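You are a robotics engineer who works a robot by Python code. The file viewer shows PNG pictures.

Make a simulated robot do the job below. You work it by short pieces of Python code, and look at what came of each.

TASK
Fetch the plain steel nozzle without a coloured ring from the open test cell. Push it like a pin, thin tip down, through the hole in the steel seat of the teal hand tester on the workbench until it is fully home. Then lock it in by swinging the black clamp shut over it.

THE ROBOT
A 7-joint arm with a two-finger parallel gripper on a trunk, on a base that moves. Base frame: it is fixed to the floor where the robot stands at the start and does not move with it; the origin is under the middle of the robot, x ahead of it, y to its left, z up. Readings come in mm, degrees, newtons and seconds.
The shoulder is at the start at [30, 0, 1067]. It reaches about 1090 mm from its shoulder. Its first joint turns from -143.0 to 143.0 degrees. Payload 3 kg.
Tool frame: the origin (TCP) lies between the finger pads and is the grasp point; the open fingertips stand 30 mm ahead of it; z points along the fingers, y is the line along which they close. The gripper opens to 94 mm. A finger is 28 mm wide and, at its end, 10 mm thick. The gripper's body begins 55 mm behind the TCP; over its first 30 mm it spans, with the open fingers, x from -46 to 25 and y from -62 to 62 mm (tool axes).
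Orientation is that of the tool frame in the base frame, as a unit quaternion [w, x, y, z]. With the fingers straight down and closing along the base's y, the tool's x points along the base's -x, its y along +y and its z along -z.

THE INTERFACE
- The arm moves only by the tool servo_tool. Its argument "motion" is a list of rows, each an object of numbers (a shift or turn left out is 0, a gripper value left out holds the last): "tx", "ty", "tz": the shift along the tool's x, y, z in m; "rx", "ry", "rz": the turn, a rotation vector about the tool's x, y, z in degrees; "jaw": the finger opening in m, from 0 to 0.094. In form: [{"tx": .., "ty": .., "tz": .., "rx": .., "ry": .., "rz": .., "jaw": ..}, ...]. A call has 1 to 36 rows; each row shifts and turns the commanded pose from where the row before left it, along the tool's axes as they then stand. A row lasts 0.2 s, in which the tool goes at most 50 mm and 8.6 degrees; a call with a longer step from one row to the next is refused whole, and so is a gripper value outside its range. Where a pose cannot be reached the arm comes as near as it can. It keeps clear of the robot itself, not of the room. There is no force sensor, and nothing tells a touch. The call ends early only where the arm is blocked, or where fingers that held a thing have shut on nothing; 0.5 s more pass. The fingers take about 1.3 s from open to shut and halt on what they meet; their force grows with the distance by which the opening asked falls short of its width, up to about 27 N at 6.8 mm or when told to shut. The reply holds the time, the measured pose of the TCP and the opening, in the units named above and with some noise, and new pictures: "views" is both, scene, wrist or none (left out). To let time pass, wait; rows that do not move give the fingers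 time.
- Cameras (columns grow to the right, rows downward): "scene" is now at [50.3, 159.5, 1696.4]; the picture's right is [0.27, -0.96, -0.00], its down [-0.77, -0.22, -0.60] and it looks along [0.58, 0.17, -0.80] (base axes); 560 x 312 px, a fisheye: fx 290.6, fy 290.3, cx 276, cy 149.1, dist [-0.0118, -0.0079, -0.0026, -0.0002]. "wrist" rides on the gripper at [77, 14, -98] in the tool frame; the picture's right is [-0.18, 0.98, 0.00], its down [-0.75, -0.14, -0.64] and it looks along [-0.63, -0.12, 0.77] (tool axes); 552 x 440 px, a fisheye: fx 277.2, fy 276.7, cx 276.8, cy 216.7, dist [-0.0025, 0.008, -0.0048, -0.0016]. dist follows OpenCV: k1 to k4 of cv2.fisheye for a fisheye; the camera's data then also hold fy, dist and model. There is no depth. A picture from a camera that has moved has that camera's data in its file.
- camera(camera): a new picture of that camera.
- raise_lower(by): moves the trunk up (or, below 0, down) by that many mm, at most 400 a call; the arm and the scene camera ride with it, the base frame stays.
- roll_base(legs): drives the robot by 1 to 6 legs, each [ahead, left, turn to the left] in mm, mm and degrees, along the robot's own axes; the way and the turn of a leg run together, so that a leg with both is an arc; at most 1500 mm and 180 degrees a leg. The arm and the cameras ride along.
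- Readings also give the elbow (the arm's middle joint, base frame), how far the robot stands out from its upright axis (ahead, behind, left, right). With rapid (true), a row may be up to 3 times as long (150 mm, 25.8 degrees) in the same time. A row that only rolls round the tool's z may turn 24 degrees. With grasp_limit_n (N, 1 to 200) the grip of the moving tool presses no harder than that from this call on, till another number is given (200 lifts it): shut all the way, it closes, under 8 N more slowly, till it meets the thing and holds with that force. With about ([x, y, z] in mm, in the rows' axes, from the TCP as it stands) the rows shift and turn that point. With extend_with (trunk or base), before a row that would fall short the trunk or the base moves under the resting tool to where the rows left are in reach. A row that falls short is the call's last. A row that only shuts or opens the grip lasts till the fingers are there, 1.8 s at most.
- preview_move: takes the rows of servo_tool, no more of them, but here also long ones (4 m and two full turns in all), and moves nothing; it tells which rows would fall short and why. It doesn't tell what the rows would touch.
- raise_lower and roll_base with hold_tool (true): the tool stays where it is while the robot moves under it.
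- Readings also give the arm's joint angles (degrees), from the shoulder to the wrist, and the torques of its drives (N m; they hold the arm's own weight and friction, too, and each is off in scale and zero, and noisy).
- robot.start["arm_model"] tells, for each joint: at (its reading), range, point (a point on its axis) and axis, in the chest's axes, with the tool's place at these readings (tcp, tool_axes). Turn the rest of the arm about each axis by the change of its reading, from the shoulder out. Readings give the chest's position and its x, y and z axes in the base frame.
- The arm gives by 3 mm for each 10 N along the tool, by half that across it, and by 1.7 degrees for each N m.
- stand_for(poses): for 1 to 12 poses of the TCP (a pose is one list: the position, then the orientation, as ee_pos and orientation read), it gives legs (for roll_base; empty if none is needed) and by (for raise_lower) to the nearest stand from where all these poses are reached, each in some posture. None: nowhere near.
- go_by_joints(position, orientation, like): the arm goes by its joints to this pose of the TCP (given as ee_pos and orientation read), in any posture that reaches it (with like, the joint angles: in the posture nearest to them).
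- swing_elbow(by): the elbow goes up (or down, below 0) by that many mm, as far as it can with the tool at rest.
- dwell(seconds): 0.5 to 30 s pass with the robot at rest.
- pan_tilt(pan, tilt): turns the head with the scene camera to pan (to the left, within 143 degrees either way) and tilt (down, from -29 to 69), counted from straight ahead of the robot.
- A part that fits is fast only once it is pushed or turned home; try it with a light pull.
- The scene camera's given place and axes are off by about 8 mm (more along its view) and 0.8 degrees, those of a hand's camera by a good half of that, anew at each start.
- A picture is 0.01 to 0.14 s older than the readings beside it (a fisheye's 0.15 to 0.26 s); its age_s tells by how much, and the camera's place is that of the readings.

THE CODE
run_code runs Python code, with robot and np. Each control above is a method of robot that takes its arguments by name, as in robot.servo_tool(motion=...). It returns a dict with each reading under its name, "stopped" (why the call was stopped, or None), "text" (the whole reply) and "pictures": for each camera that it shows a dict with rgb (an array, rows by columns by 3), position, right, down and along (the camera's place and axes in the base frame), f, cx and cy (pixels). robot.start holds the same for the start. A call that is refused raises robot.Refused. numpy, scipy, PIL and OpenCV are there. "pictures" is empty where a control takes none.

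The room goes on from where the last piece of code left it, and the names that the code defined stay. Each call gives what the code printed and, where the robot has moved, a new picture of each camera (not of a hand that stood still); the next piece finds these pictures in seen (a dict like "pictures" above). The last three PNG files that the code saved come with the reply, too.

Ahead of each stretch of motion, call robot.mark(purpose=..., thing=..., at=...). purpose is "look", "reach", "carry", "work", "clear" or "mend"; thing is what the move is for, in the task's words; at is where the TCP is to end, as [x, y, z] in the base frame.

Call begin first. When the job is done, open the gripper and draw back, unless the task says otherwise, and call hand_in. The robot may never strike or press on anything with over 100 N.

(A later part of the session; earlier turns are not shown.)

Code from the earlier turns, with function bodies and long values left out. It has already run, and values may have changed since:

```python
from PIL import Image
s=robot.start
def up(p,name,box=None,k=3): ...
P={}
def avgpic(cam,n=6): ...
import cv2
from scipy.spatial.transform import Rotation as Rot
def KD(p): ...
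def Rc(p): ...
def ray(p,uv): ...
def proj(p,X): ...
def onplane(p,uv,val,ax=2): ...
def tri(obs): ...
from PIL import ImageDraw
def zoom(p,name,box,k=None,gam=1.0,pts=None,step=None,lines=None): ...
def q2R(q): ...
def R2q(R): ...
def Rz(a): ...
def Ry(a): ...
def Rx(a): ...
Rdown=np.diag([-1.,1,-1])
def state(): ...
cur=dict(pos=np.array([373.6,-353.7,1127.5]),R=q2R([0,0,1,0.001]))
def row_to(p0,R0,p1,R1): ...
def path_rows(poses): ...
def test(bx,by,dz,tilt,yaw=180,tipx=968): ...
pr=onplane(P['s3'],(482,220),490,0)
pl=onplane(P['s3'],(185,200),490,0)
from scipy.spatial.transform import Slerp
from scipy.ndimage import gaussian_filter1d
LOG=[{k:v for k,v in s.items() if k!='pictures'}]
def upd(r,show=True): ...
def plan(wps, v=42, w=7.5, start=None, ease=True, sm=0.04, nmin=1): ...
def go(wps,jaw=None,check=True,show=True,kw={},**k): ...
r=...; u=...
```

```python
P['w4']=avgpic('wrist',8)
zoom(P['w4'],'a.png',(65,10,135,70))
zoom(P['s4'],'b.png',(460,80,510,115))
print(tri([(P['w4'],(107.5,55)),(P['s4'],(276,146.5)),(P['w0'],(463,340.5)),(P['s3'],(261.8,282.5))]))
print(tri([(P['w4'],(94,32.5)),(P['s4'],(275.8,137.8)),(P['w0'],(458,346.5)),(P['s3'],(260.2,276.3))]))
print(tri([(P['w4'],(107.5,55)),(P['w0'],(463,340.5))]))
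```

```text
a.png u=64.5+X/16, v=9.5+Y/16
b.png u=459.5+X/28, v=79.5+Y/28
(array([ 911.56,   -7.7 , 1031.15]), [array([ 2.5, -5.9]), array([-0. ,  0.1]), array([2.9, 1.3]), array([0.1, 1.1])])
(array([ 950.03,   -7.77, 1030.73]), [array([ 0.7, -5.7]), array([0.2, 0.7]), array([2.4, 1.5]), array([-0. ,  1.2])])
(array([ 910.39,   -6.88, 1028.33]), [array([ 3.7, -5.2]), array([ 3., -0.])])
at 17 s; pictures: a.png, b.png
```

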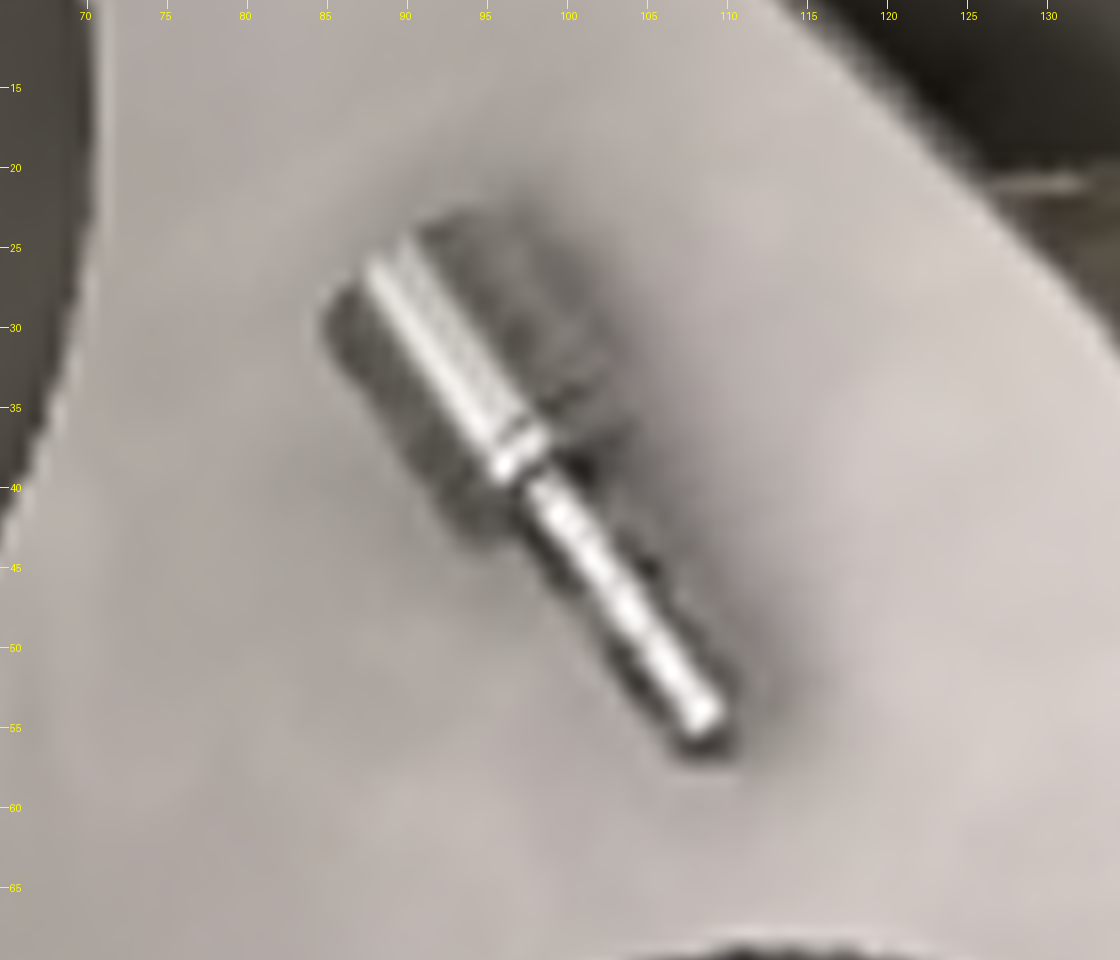

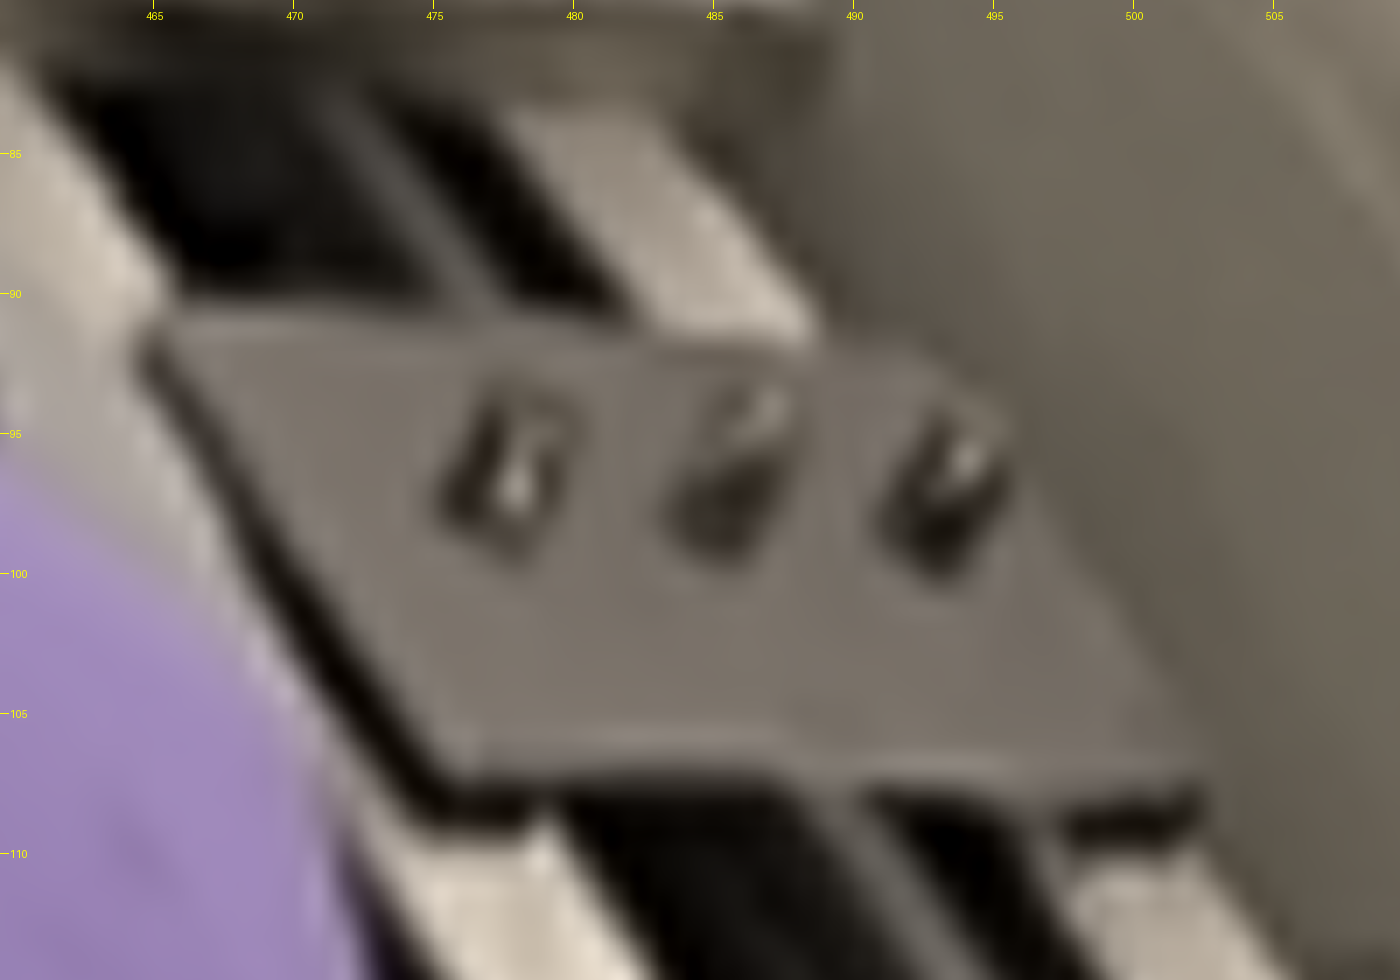

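```python
def snap(name,cam='wrist',n=8):
    p=avgpic(cam,n); p['tpos']=cur['pos'].copy(); p['tR']=cur['R'].copy(); p['open']=cur['r']['opening']; P[name]=p; return p
P['w4'].update(tpos=cur['pos'].copy(),tR=cur['R'].copy(),open=50.)
Rg=Rz(180)@Rdown
print(robot.preview_move(motion=path_rows(plan([([915,-12,1160],Ry(-4)@Rg),([945,-8,1090],Rg),([952,-8,1052],Rg)])))['text'])
robot.mark(purpose="reach", thing="plain steel nozzle", at=[915,-12,1160])
r=go([([915,-12,1160],Ry(-4)@Rg)])
snap('w5'); zoom(P['w5'],'a.png',(0,0,552,440),k=2)
```

```text
would fall short: row 9, 10 (row 9: the arm can't take that pose from this posture; short by 6.0 mm and 0.0 degrees; no clear posture reaches the last pose from here; it does with the base 100.0 mm ahead and 0.0 to the left; it does with the tool turned by [15.0, 0.0, 0.0] degrees about the base axes; with extend_with the robot looks for a place from which the rows are in reach)
stopped: None | time_s: 18.7 | ee_pos: [914.8, -12.7, 1161.6] | orientation: [0.001, 0.999, -0.001, 0.034] | opening: 50.0 | joint angles: [-25.6, 23.0, 9.8, 6.1, -7.6, 27.2, -172.4] | joint torques: [-1.67, -21.85, -1.86, -4.41, -0.07, -0.14, -0.16] | elbow: [676.0, -43.5, 1464.1] | joints allow a turn about the tool's z of: [350.0, 0.0] | trunk travel left (down, up): [-260.0, 130.0] | robot x, y, heading: [194.7, -143.3, 0.2] | stands out: [816.0, 297.0, 269.0, 269.0] | chest position: [200.2, -143.2, 1253.1] | chest axes: [[1.0, -0.0014, -0.0031], [0.0014, 1.0, -0.0017], [0.0031, 0.0017, 1.0]] | head pan, tilt: [-0.1, 49.9]
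a.png u=-0.5+X/2, v=-0.5+Y/2
at 19 s; pictures: scene, wrist, a.png
```

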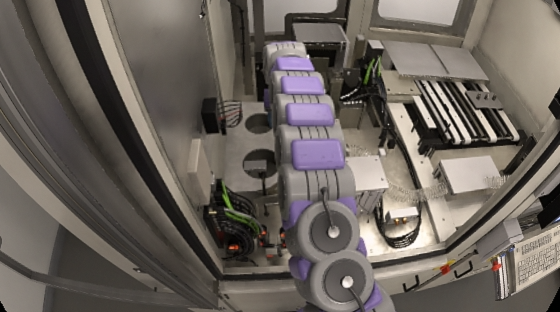

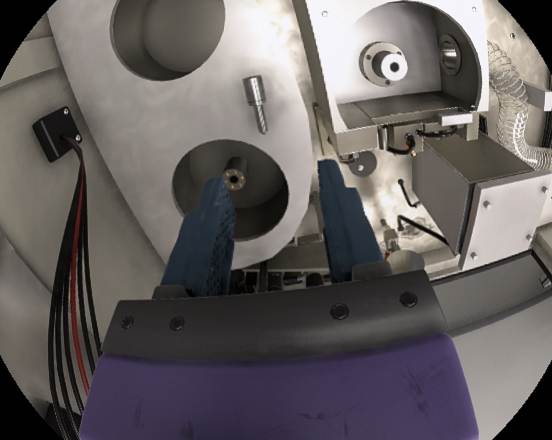

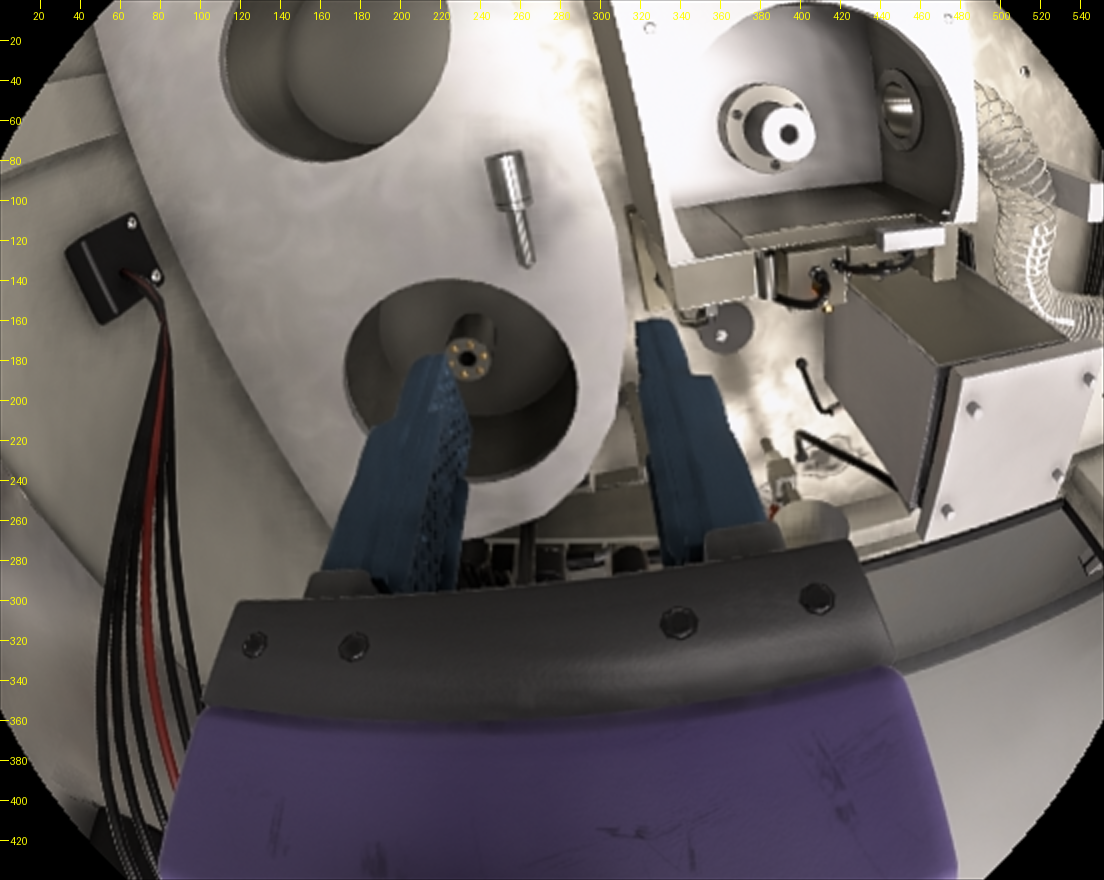

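```python
def sheet(items,name,h=12,k=14,cols=4,gam=1.0):
    n=len(items); rows=(n+cols-1)//cols; S=(2*h+1)*k
    out=Image.new('RGB',(cols*S,rows*S)); d=ImageDraw.Draw(out)
    for i,(pn,uv) in enumerate(items):
        a=np.clip(np.asarray(P[pn]['rgb'],float)/255,0,1)**gam
        M=np.array([[k,0,S/2-.5-uv[0]*k],[0,k,S/2-.5-uv[1]*k]])
        b=cv2.warpAffine(a.astype(np.float32),M,(S,S),flags=cv2.INTER_CUBIC)
        x,y=(i%cols)*S,(i//cols)*S
        out.paste(Image.fromarray((np.clip(b,0,1)*255).astype(np.uint8)),(x,y))
        d.ellipse([x+S/2-2.5,y+S/2-2.5,x+S/2+1.5,y+S/2+1.5],fill=(255,0,0)); d.text((x+3,y+3),'%s %.1f %.1f'%(pn,uv[0],uv[1]),fill=(0,160,255)); d.rectangle([x,y,x+S,y+S],outline=(0,0,0))
    out.save(name)
F={'cup':{'w4':(127,105.5),'w5':(233,178.8)},
   'scr1':{'w4':(318.5,14.5),'w5':(488.5,204.5)},
   'scr2':{'w4':(355.5,80.5),'w5':(474.5,256)},
   'scr3':{'w4':(436.5,44.5),'w5':(529,237.5)},
   'disc':{'w4':(255,65),'w5':(360,167.5)},
   'bx':{'w4':(18.5,114.5),'w5':(77.3,137)},
   'tip':{'w4':(108.3,55.5),'w5':(264,131.5)},
   'cab':{'w4':(307.5,66),'w5':(400.3,181)}}
sheet([(a,b) for k,v in F.items() for a,b in v.items()],'a.png',h=10,k=14,cols=4)
zoom(P['w5'],'b.png',(220,65,295,140))
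for k,v in F.items(): print(k,tri([(P[a],b) for a,b in v.items()]))
for k in ('w4','w5'):
    p=P[k]; print(p['tR'].T@(p['position']-p['tpos']),(p['tR'].T@Rc(p)).round(4).tolist())
```

```text
b.png u=219.5+X/13, v=64.5+Y/13
cup (array([842.29,  56.77, 972.95]), [array([ 0.2, -0.4]), array([-0.4,  0.4])])
scr1 (array([ 815.05, -225.51, 1060.19]), [array([ 0.4, -1.2]), array([-0.9,  0.8])])
scr2 (array([ 735.69, -230.78, 1060.22]), [array([ 0.2, -0.5]), array([-0.4,  0.3])])
scr3 (array([ 741.56, -335.62, 1057.95]), [array([ 0., -0.]), array([-0.,  0.])])
disc (array([ 776.84, -120.07,  869.63]), [array([ 0.1, -0.2]), array([-0.1,  0.2])])
bx (array([ 959.07,  185.12, 1040.3 ]), [array([ 0.2, -0.4]), array([-0.5,  0.5])])
tip (array([ 909.19,    2.31, 1024.1 ]), [array([ 0.3, -0.9]), array([-0.8,  1. ])])
cab (array([ 732.83, -197.31,  857.06]), [array([ 0.2, -0.5]), array([-0.4,  0.4])])
[ 78.21  14.28 -96.7 ] [[-0.1857, -0.7548, -0.6292], [0.9826, -0.1424, -0.1192], [0.0004, -0.6404, 0.7681]]
[ 78.    14.15 -96.99] [[-0.1822, -0.7537, -0.6315], [0.9833, -0.1404, -0.1162], [-0.0011, -0.6421, 0.7666]]
at 19 s; pictures: a.png, b.png
```

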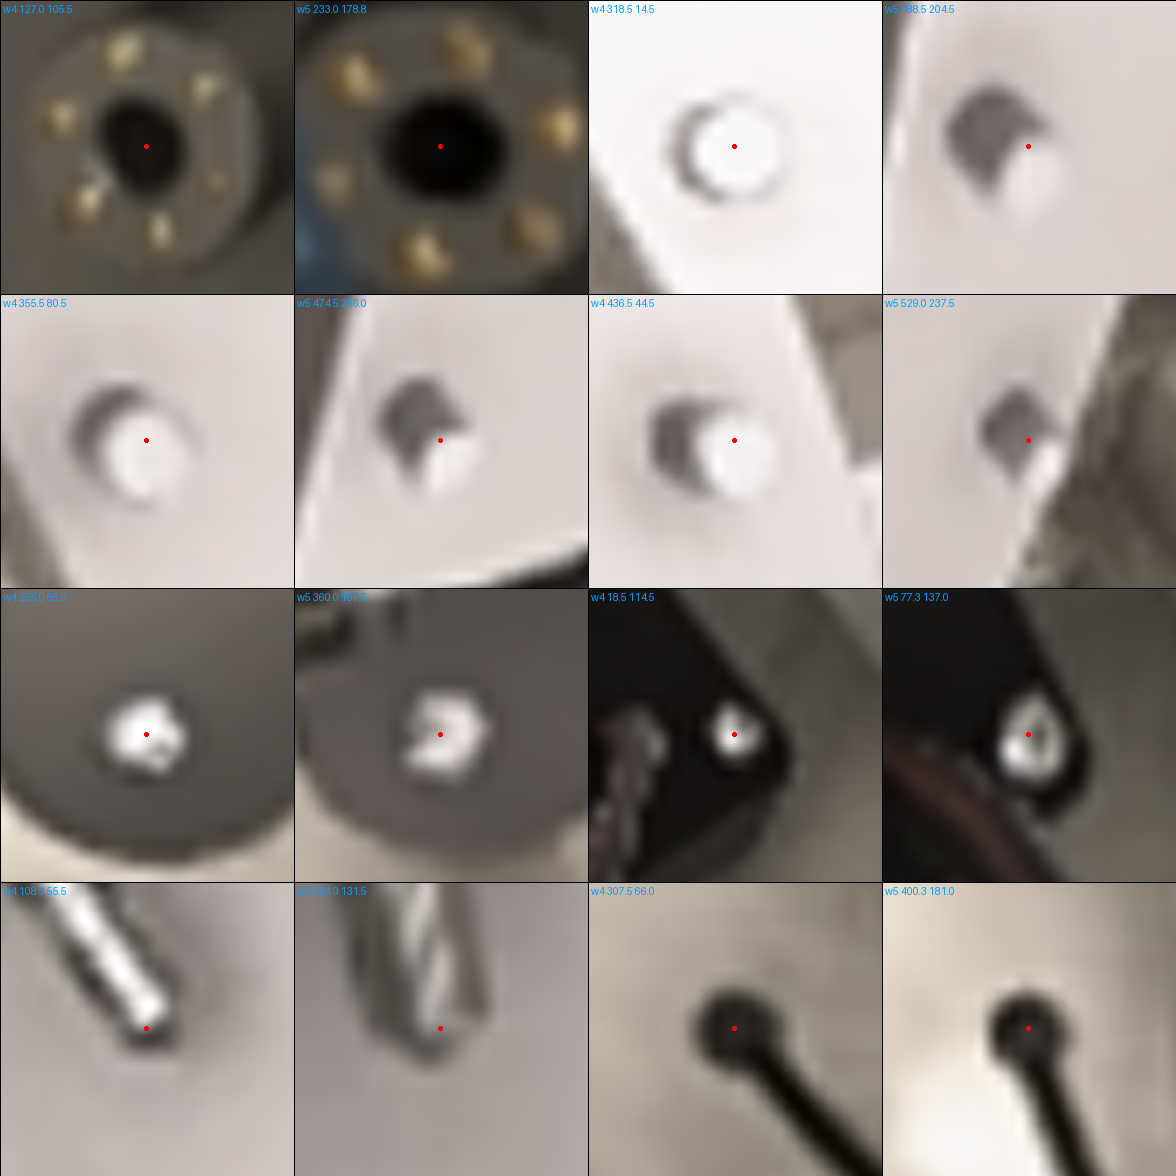

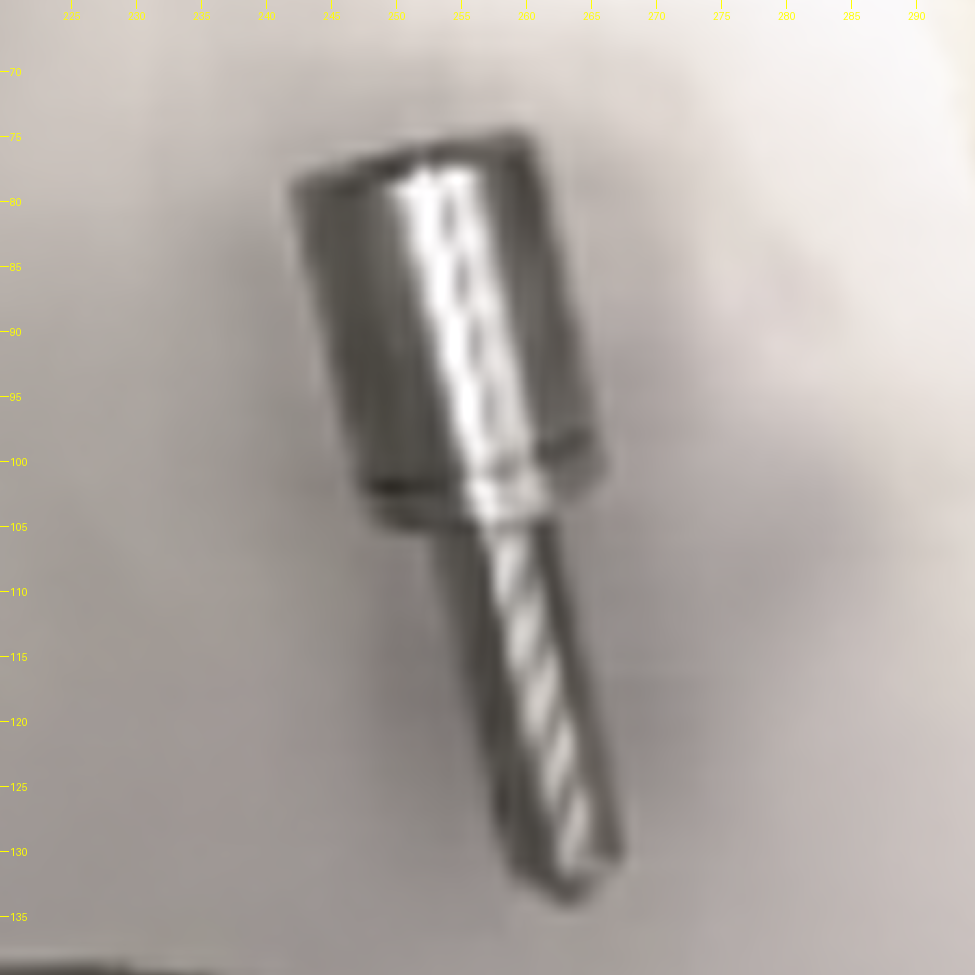

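```python
CT=np.mean([P[k]['tR'].T@(P[k]['position']-P[k]['tpos']) for k in ('w4','w5')],0)
CR=Rot.from_matrix([P[k]['tR'].T@Rc(P[k]) for k in ('w4','w5')]).mean().as_matrix()
def toolcam(p,t=None,R=None):
    t=CT if t is None else t; R=CR if R is None else R
    q=dict(p); q['position']=t; q['right'],q['down'],q['along']=R.T; return q
def fingerlines(q,w):
    L=[]
    for sg in (-1,1):
        y=sg*w/2
        pts=[[14,y,-40],[14,y,30],[-14,y,30],[-14,y,-40]]
        L.append(proj(q,np.vstack([np.linspace(a,b,10) for a,b in zip(pts[:-1],pts[1:])])))
        L.append(proj(q,np.array([[0,y,30],[0,y+sg*10,30]])))
    L.append(proj(q,np.linspace([25,-50,-55],[25,50,-55],30)))
    return L
zoom(P['w4'],'a.png',(150,140,400,310),gam=.7,lines=fingerlines(toolcam(P['w4']),50))
zoom(P['w0'],'b.png',(100,140,250,310),k=6,gam=.7,lines=fingerlines(toolcam(P['w0']),94))
zoom(P['w0'],'c.png',(330,140,480,310),k=6,gam=.7,lines=fingerlines(toolcam(P['w0']),94))
```

```text
a.png u=149.5+X/5, v=139.5+Y/5
b.png u=99.5+X/6, v=139.5+Y/6
c.png u=329.5+X/6, v=139.5+Y/6
at 19 s; pictures: a.png, b.png, c.png
```

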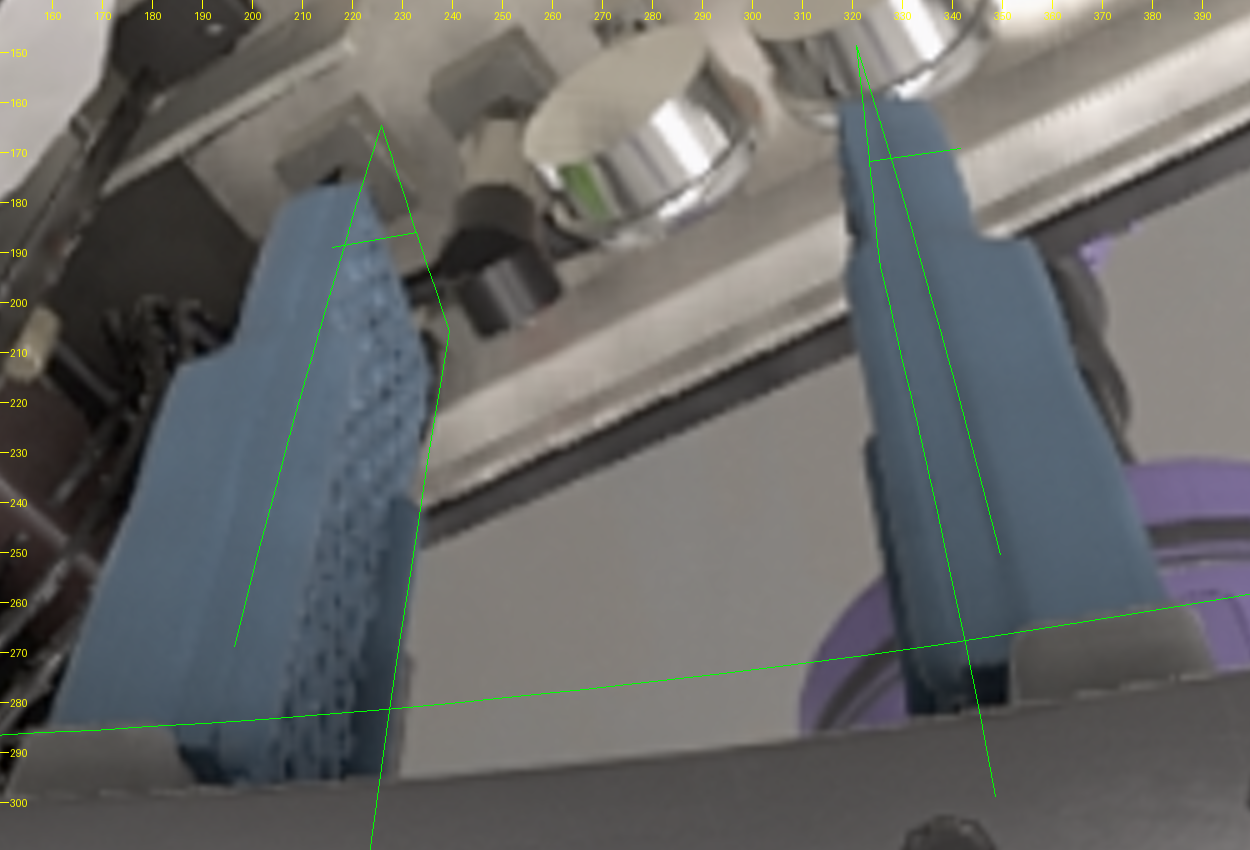

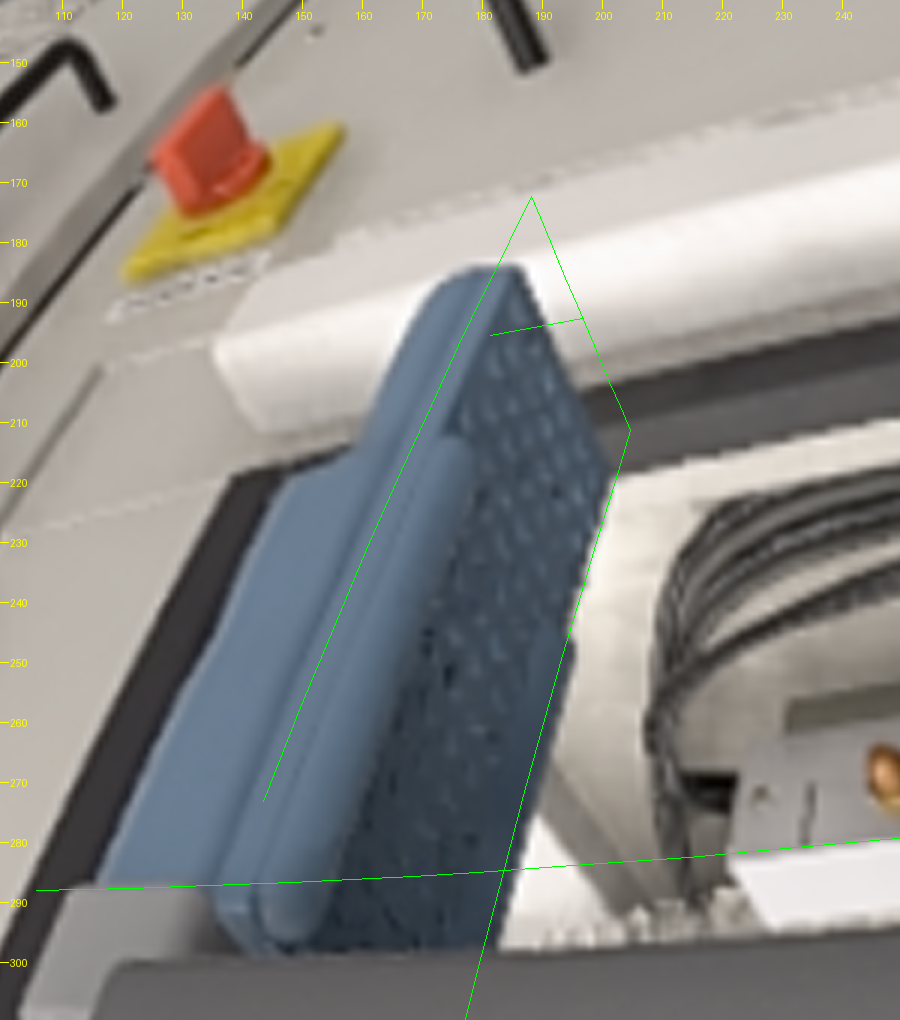

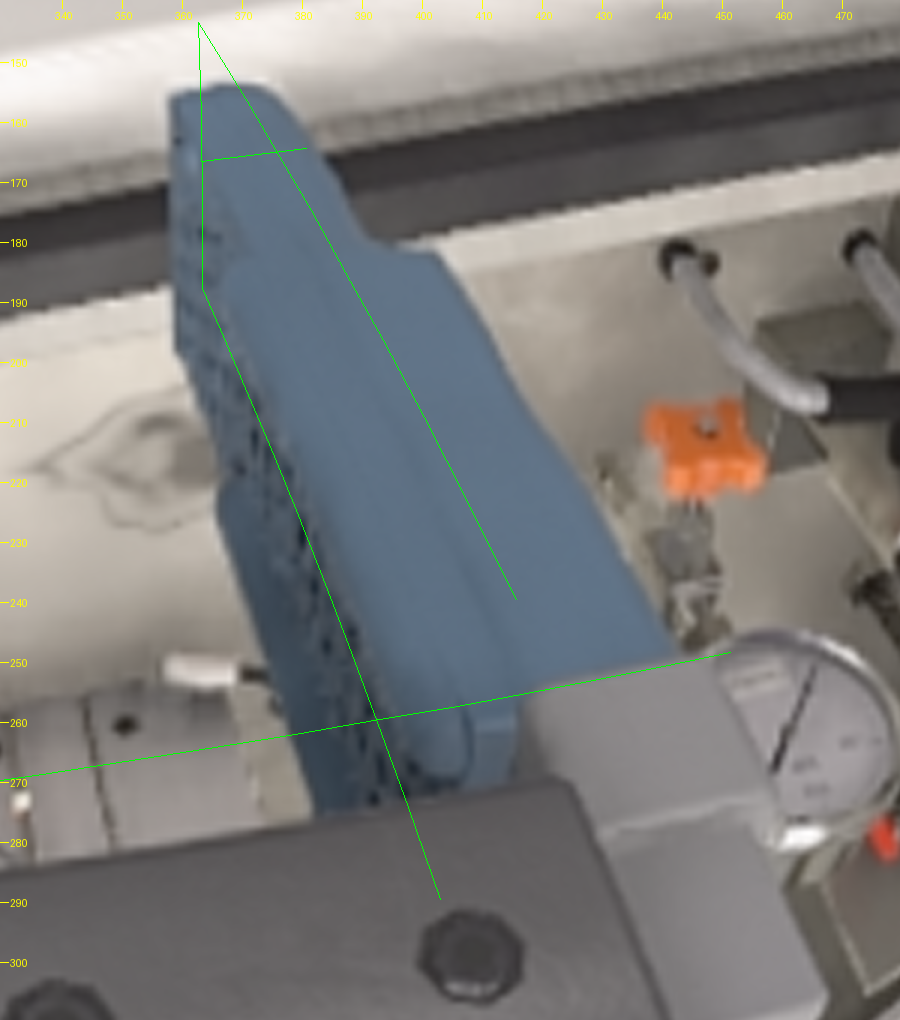

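```python
from scipy.optimize import least_squares
F={'cup':{'w4':(126.8,105.6),'w5':(233.2,179.0)},
   'scr1':{'w4':(318.8,14.7),'w5':(488.7,206.8)},
   'scr2':{'w4':(355.4,81.4),'w5':(475.1,257.6)},
   'scr3':{'w4':(436.7,45.5),'w5':(530,239.5)},
   'disc':{'w4':(255,65),'w5':(360.3,167.5)},
   'bx':{'w4':(18.7,114.3),'w5':(77.5,137.2)},
   'tip':{'w4':(109,56.7),'w5':(263.3,134.1)},
   'cab':{'w4':(307.6,66),'w5':(400.3,181.2)}}
G=[(-47.05,(186,183.8)),(47.05,(357.7,155.3)),(-25,(222.3,176.2)),(25,(317.5,160.5))]
Gf=[(-47.05,(201.3,219)),(47.05,(359,198.5)),(-25,(235,214))]
SY=[((127,322),(408,299)),((176.5,323.3),(339.2,311)),((119.5,300),(424,270))]
def ba(F,verbose=True):
    names=list(F); views=sorted({a for v in F.values() for a in v})
    X0=[tri([(P[a],b) for a,b in F[n].items()])[0] for n in names]
    x0=np.r_[np.zeros(6),13,0,[25,40,-62,25,25,-62,25,45,-55],np.zeros(6*len(views)),np.ravel(X0)]
    def cams(x):
        t=CT+x[:3]; R=Rot.from_rotvec(x[3:6],degrees=True).as_matrix()@CR; C={}
        for i,v in enumerate(views):
            p=P[v]; d=x[17+6*i:23+6*i]
            TR=Rot.from_rotvec(d[3:],degrees=True).as_matrix()@Rc(p)@CR.T; Tp=p['position']-TR@CT+d[:3]
            C[v]=toolcam(p,Tp+TR@t,TR@R)
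        return t,R,C
    def res(x):
        t,R,C=cams(x); q=toolcam(P['w4'],t,R); o=[x[:3]/4,x[3:6]/.45,[(x[6]-13.5)/1,x[7]/.5]]
        for y,uv in G: o.append((proj(q,[x[6],y+np.sign(y)*x[7],30])-uv)/.5)
        for y,uv in Gf: o.append((proj(q,[-x[6],y+np.sign(y)*x[7],30])-uv)/np.array([.7,2.5]))
        for i,(a,b) in enumerate(SY):
            S=x[8+3*i:11+3*i]; o+= [(proj(q,S*[1,-1,1])-a)/.5,(proj(q,S)-b)/.5,[(S[0]-25)/10]]
        for i in range(len(views)): o.append(x[17+6*i:23+6*i]/np.array([.3,.3,.3,.08,.08,.08]))
        X=x[17+6*len(views):].reshape(-1,3)
        for n,Xi in zip(names,X):
            for v,uv in F[n].items(): o.append((proj(C[v],Xi)-uv)/.4)
        return np.concatenate(o)
    so=least_squares(res,x0,loss='soft_l1'); x=so.x; sd=np.sqrt(np.diag(np.linalg.pinv(so.jac.T@so.jac)))
    t,R,C=cams(x); X=dict(zip(names,x[17+6*len(views):].reshape(-1,3)))
    if verbose:
        print('d',x[:8],'sd',sd[:8]); print('sym',x[8:17]); print('res',so.fun.round(1)); print({k:v.round(1).tolist() for k,v in X.items()})
    return t,R,C,X
Ct,CRr,C,X=ba(F)
```

```text
d [ 5.26  3.45 -0.38  0.02  0.3   0.03 13.27  0.64] sd [1.34 0.7  1.51 0.18 0.42 0.21 0.44 0.44]
sym [ 23.19  39.57 -62.8   22.92  21.84 -62.67  21.83  47.57 -53.78]
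res [ 1.3  0.9 -0.1  0.   0.7  0.1 -0.2  1.3 -0.2 -0.6  0.9 -0.2 -0.1  0.4 -1.   0.5  0.3 -0.  -0.  -1.1  0.6 -0.1  0.  -0.2  0.   0.2 -0.2 -0.  -0.6
  0.1  0.5 -0.2 -0.   1.1 -0.1 -0.8 -0.3  0.1 -0.2  0.  -0.1 -0.2 -0.  -0.1  0.2 -0.   0.   0.2 -0.2  0.1 -0.2 -0.1  0.1  0.1 -0.3 -0.3  0.2  0.1
 -0.3 -0.3  0.2 -0.2  0.3  0.4 -0.2 -0.1  0.3  0.2 -0.2 -0.2  0.2  0.1 -0.1  0.  -0.1 -0.1  0.1  0.  -0.  -0.   0. ]
{'cup': [848.4, 53.3, 971.6], 'scr1': [819.4, -230.0, 1060.9], 'scr2': [740.3, -235.1, 1060.9], 'scr3': [746.5, -339.4, 1060.4], 'disc': [782.8, -124.7, 866.5], 'bx': [965.4, 181.9, 1039.6], 'tip': [913.2, -0.4, 1022.1], 'cab': [738.1, -202.4, 853.1]}
at 19 s; pictures: none, as the robot has not moved
```

```python
c=C['w5']; z=1022.1
pts=[onplane(c,uv,z) for uv in [(241.7,78.6),(259.9,74.5),(247.8,104.2),(266.3,100.7),(252.6,106),(262.1,104.3),(258.6,131.5),(267.6,130),(263.3,134.1)]]
for p_ in pts: print(p_)
back=(pts[0]+pts[1])/2; sh=(pts[2]+pts[3])/2; tip=pts[8]
print(back,sh,tip,np.degrees(np.arctan2(*(back-tip)[[1,0]])))
for tilt in (0,1,2,3,4,5,6):
    R=Ry(-tilt)@Rg; g=np.array([956,-0.5,1022.5])-R[:,2]*23
    print(tilt,robot.preview_move(motion=path_rows(plan([(g-R[:,2]*45,R),(g,R)])))['text'][:260])
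```

```text
[ 967.58    7.21 1022.1 ]
[ 967.84   -8.7  1022.1 ]
[ 943.76    7.14 1022.1 ]
[ 943.64   -9.38 1022.1 ]
[ 941.26    3.37 1022.1 ]
[ 941.11   -5.12 1022.1 ]
[ 916.58    3.24 1022.1 ]
[ 916.44   -5.07 1022.1 ]
[ 913.27   -0.44 1022.1 ]
[ 967.71   -0.74 1022.1 ] [ 943.7    -1.12 1022.1 ] [ 913.27   -0.44 1022.1 ] -0.32108273173791435
0 would fall short: row 3 (row 3: the arm can't take that pose from this posture; short by 16.0 mm and 1.0 degrees; no clear posture reaches the last pose from here; it does with the base 100.0 mm ahead and 0.0 to the left; it does with the tool turned by [11.0,
1 would fall short: row 3 (row 3: the arm can't take that pose from this posture; short by 8.0 mm and 0.0 degrees; no clear posture reaches the last pose from here; it does with the base 100.0 mm ahead and 0.0 to the left; it does with the tool turned by [15.0, 
2 would fall short: row 5 (row 5: the arm can't take that pose from this posture; short by 8.0 mm and 0.0 degrees; no clear posture reaches the last pose from here; it does with the base 100.0 mm ahead and 0.0 to the left; it does with the tool turned by [15.0, 
3 every row is in reach
4 every row is in reach
5 every row is in reach
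6 every row is in reach
at 19 s; pictures: scene, wrist
```

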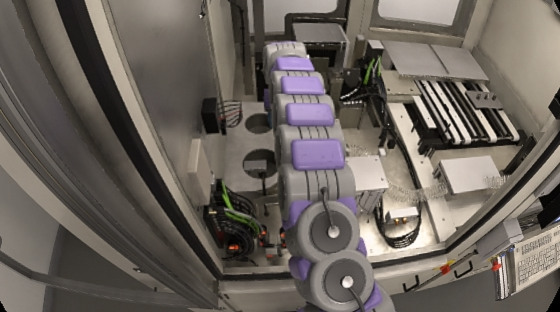

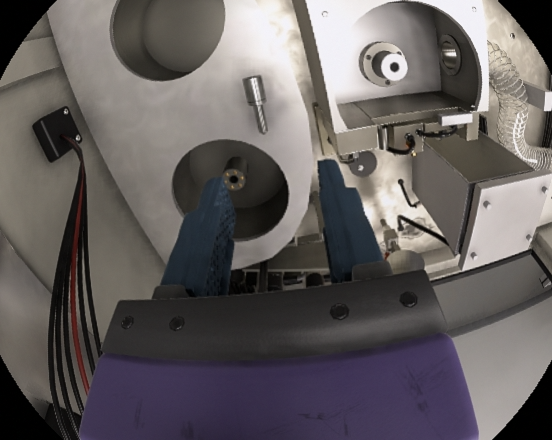

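```python
Rgr=Ry(-5.5)@Rg; g=np.array([962,-0.8,1022.1])-Rgr[:,2]*24
t=robot.preview_move(motion=path_rows(plan([(g+[-3,0,32],Rgr),(g,Rgr)])))['text'];print(t)
if t.startswith('every'):
    robot.mark(purpose="reach", thing="plain steel nozzle", at=g.tolist())
    r=go([(g+[-3,0,32],Rgr)],jaw=40,v=30)
    snap('w6'); zoom(P['w6'],'a.png',(0,0,552,440),k=2)
    def wcam(p):
        TR=Rc(p)@CR.T; Tp=p['position']-TR@CT
        return toolcam(p,Tp+TR@Ct,TR@CRr)
    c6=wcam(P['w6'])
    zoom(P['w6'],'b.png',(210,90,330,210),pts=proj(c6,np.array(pts)))
    print({k:proj(c6,v).round(1) for k,v in X.items()})
```

```text
every row is in reach
stopped: None | time_s: 20.8 | ee_pos: [958.6, -0.0, 1077.9] | orientation: [-0.001, 0.999, -0.001, 0.049] | opening: 39.8 | joint angles: [-19.0, 28.8, 5.1, 1.1, -1.2, 27.8, -171.0] | joint torques: [-1.58, -25.28, -0.4, -4.54, -0.1, -0.3, -0.13] | elbow: [708.4, -38.3, 1365.7] | joints allow a turn about the tool's z of: [340.0, 0.0] | trunk travel left (down, up): [-260.0, 130.0] | robot x, y, heading: [194.7, -143.3, 0.2] | stands out: [856.0, 297.0, 269.0, 269.0] | chest position: [200.7, -142.7, 1250.3] | chest axes: [[1.0, -0.0015, -0.0035], [0.0015, 1.0, -0.0017], [0.0035, 0.0017, 1.0]] | head pan, tilt: [-0.1, 49.9]
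a.png u=-0.5+X/2, v=-0.5+Y/2
b.png u=209.5+X/8, v=89.5+Y/8
{'cup': array([246.7, 257.5]), 'scr1': array([527.4, 292.5]), 'scr2': array([503.2, 333.7]), 'scr3': array([557.3, 307. ]), 'disc': array([385.5, 224.9]), 'bx': array([ 56.9, 220. ]), 'tip': array([288.7, 230.4]), 'cab': array([425.3, 235. ])}
at 21 s; pictures: scene, wrist, a.png, b.png
```

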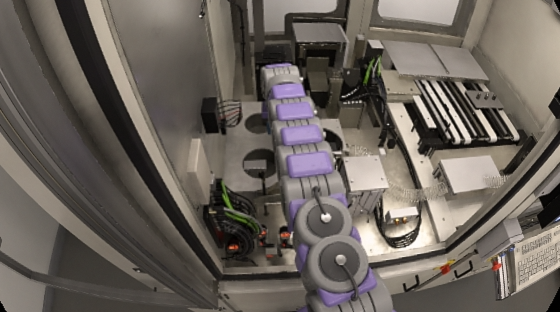

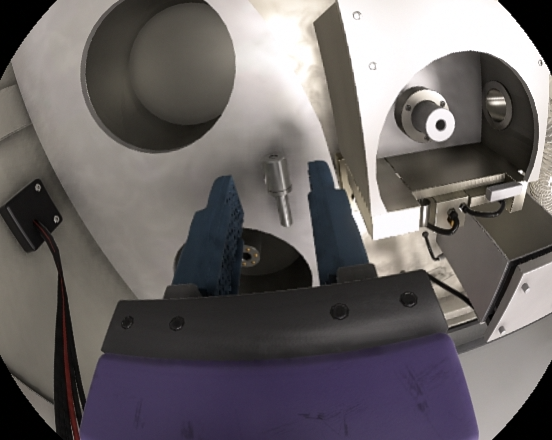

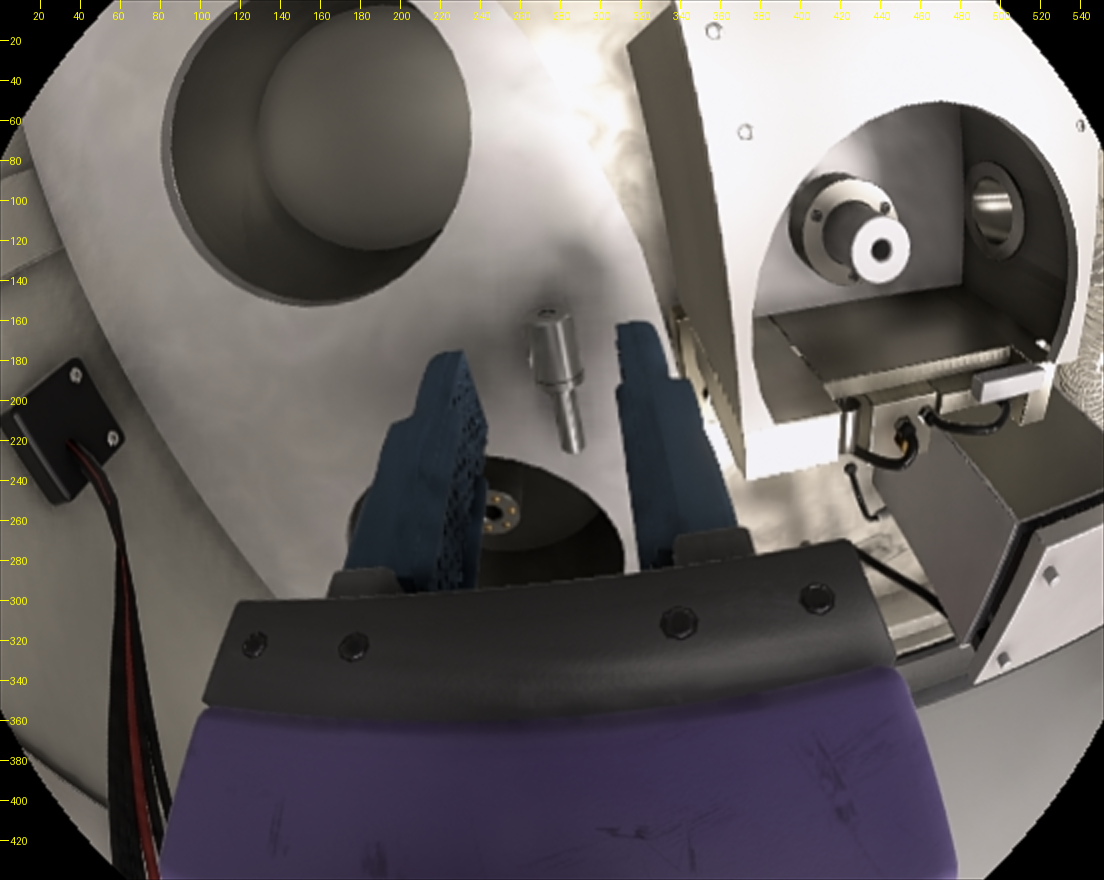

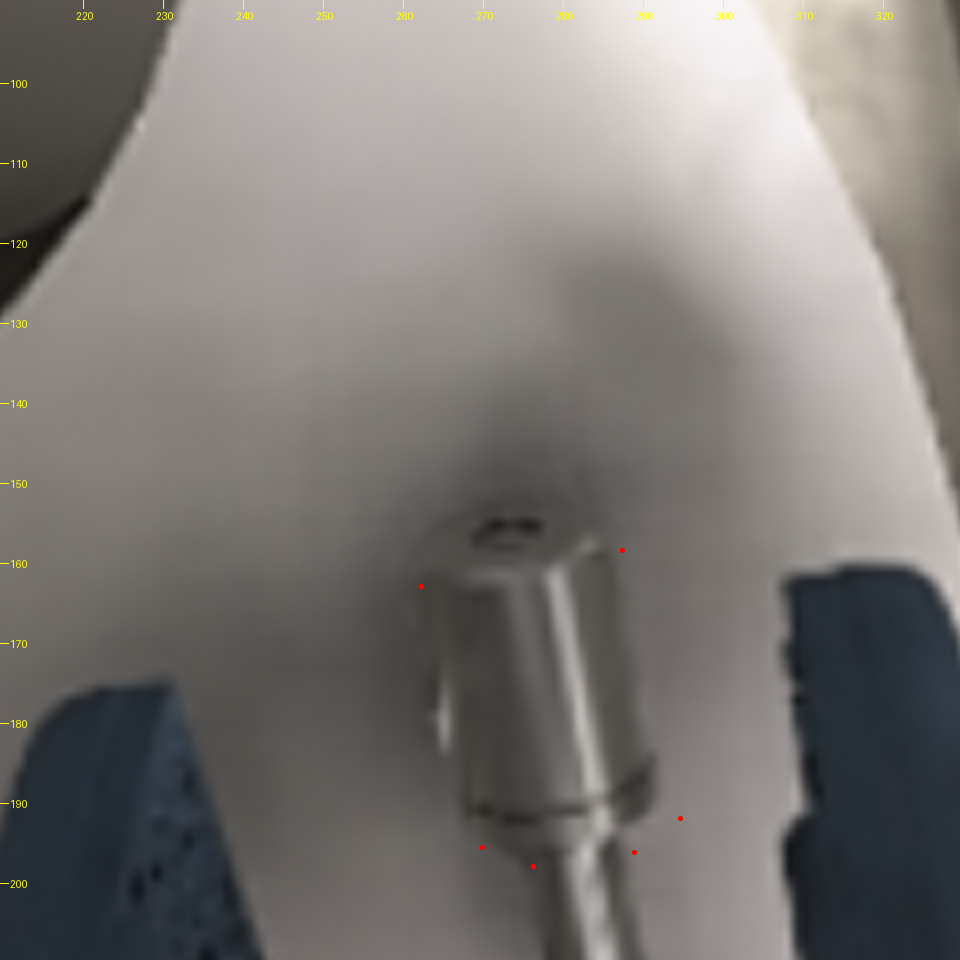

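```python
old=P['w6']; snap('w6'); print(old['position'],P['w6']['position'],np.abs(old['rgb']-P['w6']['rgb']).mean())
F['cup']['w6']=(246.3,256);F['scr1']['w6']=(526.5,289.5);F['scr2']['w6']=(503,332);F['bx']['w6']=(56,218.7);F['tip']['w6']=(287,226.5);F['cab']['w6']=(425,233.5)
F['bx2']={'w5':(65.5,110.8),'w6':(37.5,186.7)}
F['wh']={'w5':(394.3,66.8),'w6':(440,124.7)}
F['s_a']={'w5':(324.8,13.5),'w6':(372.5,65.5)}
F['s_b']={'w5':(368.3,57.3),'w6':(408.5,107.5)}
sheet([('w6',F[k]['w6']) for k in ('cup','scr1','scr2','bx','tip','cab')]+[(a,b) for k in ('bx2','wh','s_a','s_b') for a,b in F[k].items()]+[('w6',(231,174.5)),('w6',(307.2,161.7))],'a.png',h=10,k=14)
zoom(P['w6'],'b.png',(240,145,320,235),gam=.8)
```

```text
[1026.   -14.4 1180.4] [1026.   -14.4 1180.4] 2.397101277722881
b.png u=239.5+X/11, v=144.5+Y/11
at 21 s; pictures: a.png, b.png
```

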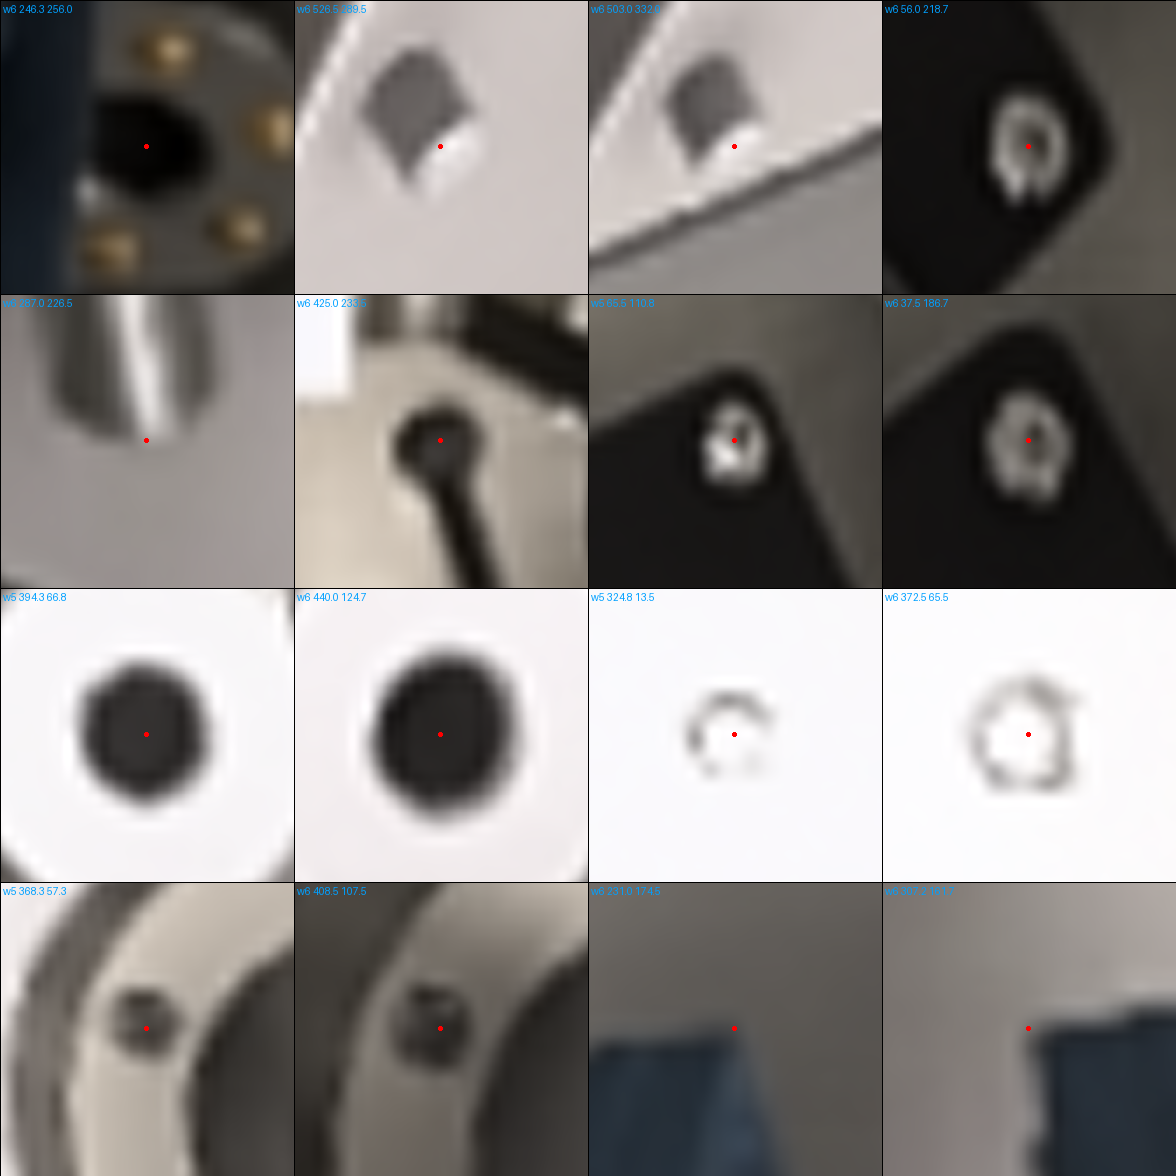

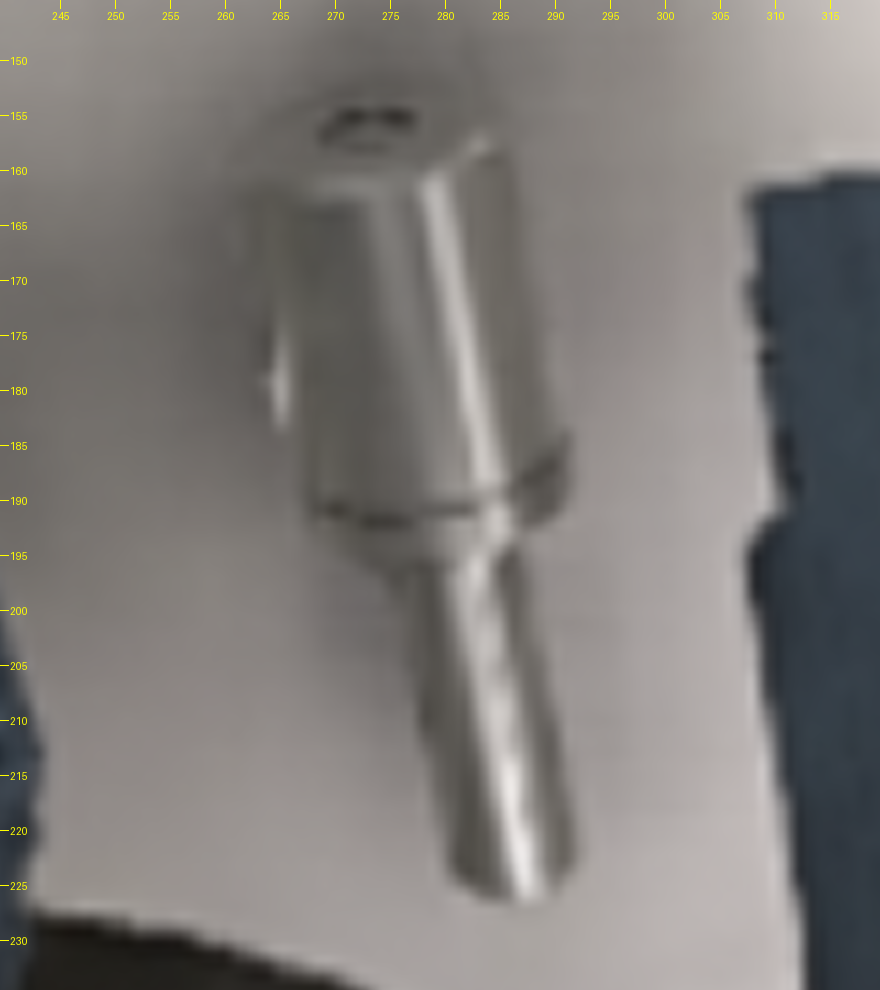

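```python
F['cup']['w6']=(246.1,256.1);F['scr1']['w6']=(526.9,290.3);F['scr2']['w6']=(502.8,332);F['cab']['w6']=(424.9,233.9)
del F['tip']['w6']
F['bx2']={'w5':(65.5,111.0),'w6':(37.5,187)}
F['wh']={'w5':(394.1,66.7),'w6':(440.3,124.8)}
F['s_a']={'w5':(324.7,13.6),'w6':(372.2,65.7)}
F['s_b']={'w5':(368.1,56.9),'w6':(408.0,107.4)}
F['back']={'w4':(90.3,25.6),'w5':(250.8,76.6),'w6':(273,156.7)}
F['stem']={'w4':(107.8,54.6),'w5':(263.1,130.9),'w6':(286,222.7)}
F['groove']={'w4':(97,37.2),'w5':(256.3,99.6),'w6':(279.2,187.3)}
G+= [(-19.9,(231,174.8)),(19.9,(307.3,161.6))]
Ct,CRr,C,X=ba(F)
for v,ab in (('w6',[(267.2,189.5),(291.2,185)]),('w6',[(280,223.5),(292,221.7)]),('w5',[(241.7,78.6),(259.9,74.5)]),('w5',[(246.8,101.5),(265.8,97.7)])):
    a,b=[onplane(C[v],uv,X['back'][2]) for uv in ab]; print(v,np.linalg.norm(a-b),(a+b)/2)
print(C['w6']['position'],wcam(P['w6'])['position'])
```

```text
d [ 5.33  3.35 -0.87 -0.02  0.4  -0.03 13.38  0.74] sd [0.97 0.65 1.19 0.17 0.28 0.2  0.42 0.3 ]
sym [ 23.27  39.57 -63.17  23.06  21.82 -63.07  21.87  47.62 -54.11]
res [ 1.3  0.8 -0.2 -0.   0.9 -0.1 -0.1  1.5 -0.3 -0.9  0.7 -0.3 -0.2  0.2 -0.9  0.4  0.1 -0.3  0.2  1.   0.4  0.  -0.2 -1.   0.5 -0.   0.  -0.2  0.
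  0.2 -0.2 -0.  -0.5  0.1  0.5 -0.2 -0.   1.1 -0.1 -0.7 -0.3 -0.1 -0.3 -0.  -0.2  0.   0.7  0.8  1.  -0.3  0.9 -0.9 -0.1 -0.6 -0.5  0.4 -0.5  0.7
 -0.6  0.2 -0.6  0.3  0.3 -0.5  0.1  0.3 -0.5 -0.5 -0.2 -0.1  0.5  0.2 -0.4 -0.4  0.1 -0.1  0.2 -0.2  0.4  0.5 -0.3 -0.1  0.2  0.1 -0.1 -0.6  0.3
  0.2 -0.   0.2 -0.1  0.1 -0.4 -0.2  0.2 -0.1 -0.2  0.3  0.5 -0.3 -0.3 -0.2 -0.1  0.1  0.  -0.   0.   0.  -0.  -0.4  0.4  0.3 -0.3  0.3 -0.2 -0.2
  0.2 -0.3  1.5  0.6 -0.1 -0.  -0.2  1.5 -0.3 -1.9 -1.7  0.3  1.1 -0.1  1.  -0.4 -0.2  0.6 -0.1]
{'cup': [848.6, 54.0, 969.8], 'scr1': [819.8, -230.8, 1059.5], 'scr2': [740.1, -236.0, 1059.3], 'scr3': [746.4, -341.0, 1058.8], 'disc': [783.0, -125.0, 863.5], 'bx': [965.9, 184.1, 1038.3], 'tip': [913.8, 0.2, 1020.8], 'cab': [738.3, -203.3, 850.7], 'bx2': [997.1, 187.1, 1037.5], 'wh': [952.4, -156.5, 944.6], 's_a': [1015.5, -74.9, 994.7], 's_b': [963.3, -135.3, 912.2], 'back': [968.1, 0.2, 1016.5], 'stem': [917.1, 0.5, 1018.7], 'groove': [946.9, -0.1, 1019.2]}
w6 16.57033079646259 [ 945.56    0.37 1016.48]
w6 8.900228976787496 [ 916.02    0.72 1016.48]
w5 16.30644746118122 [ 968.19    0.42 1016.48]
w5 17.360835785902353 [ 946.36    0.11 1016.48]
[1031.02  -17.92 1181.89] [1031.21  -17.77 1181.79]
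at 21 s; pictures: none, as the robot has not moved
```

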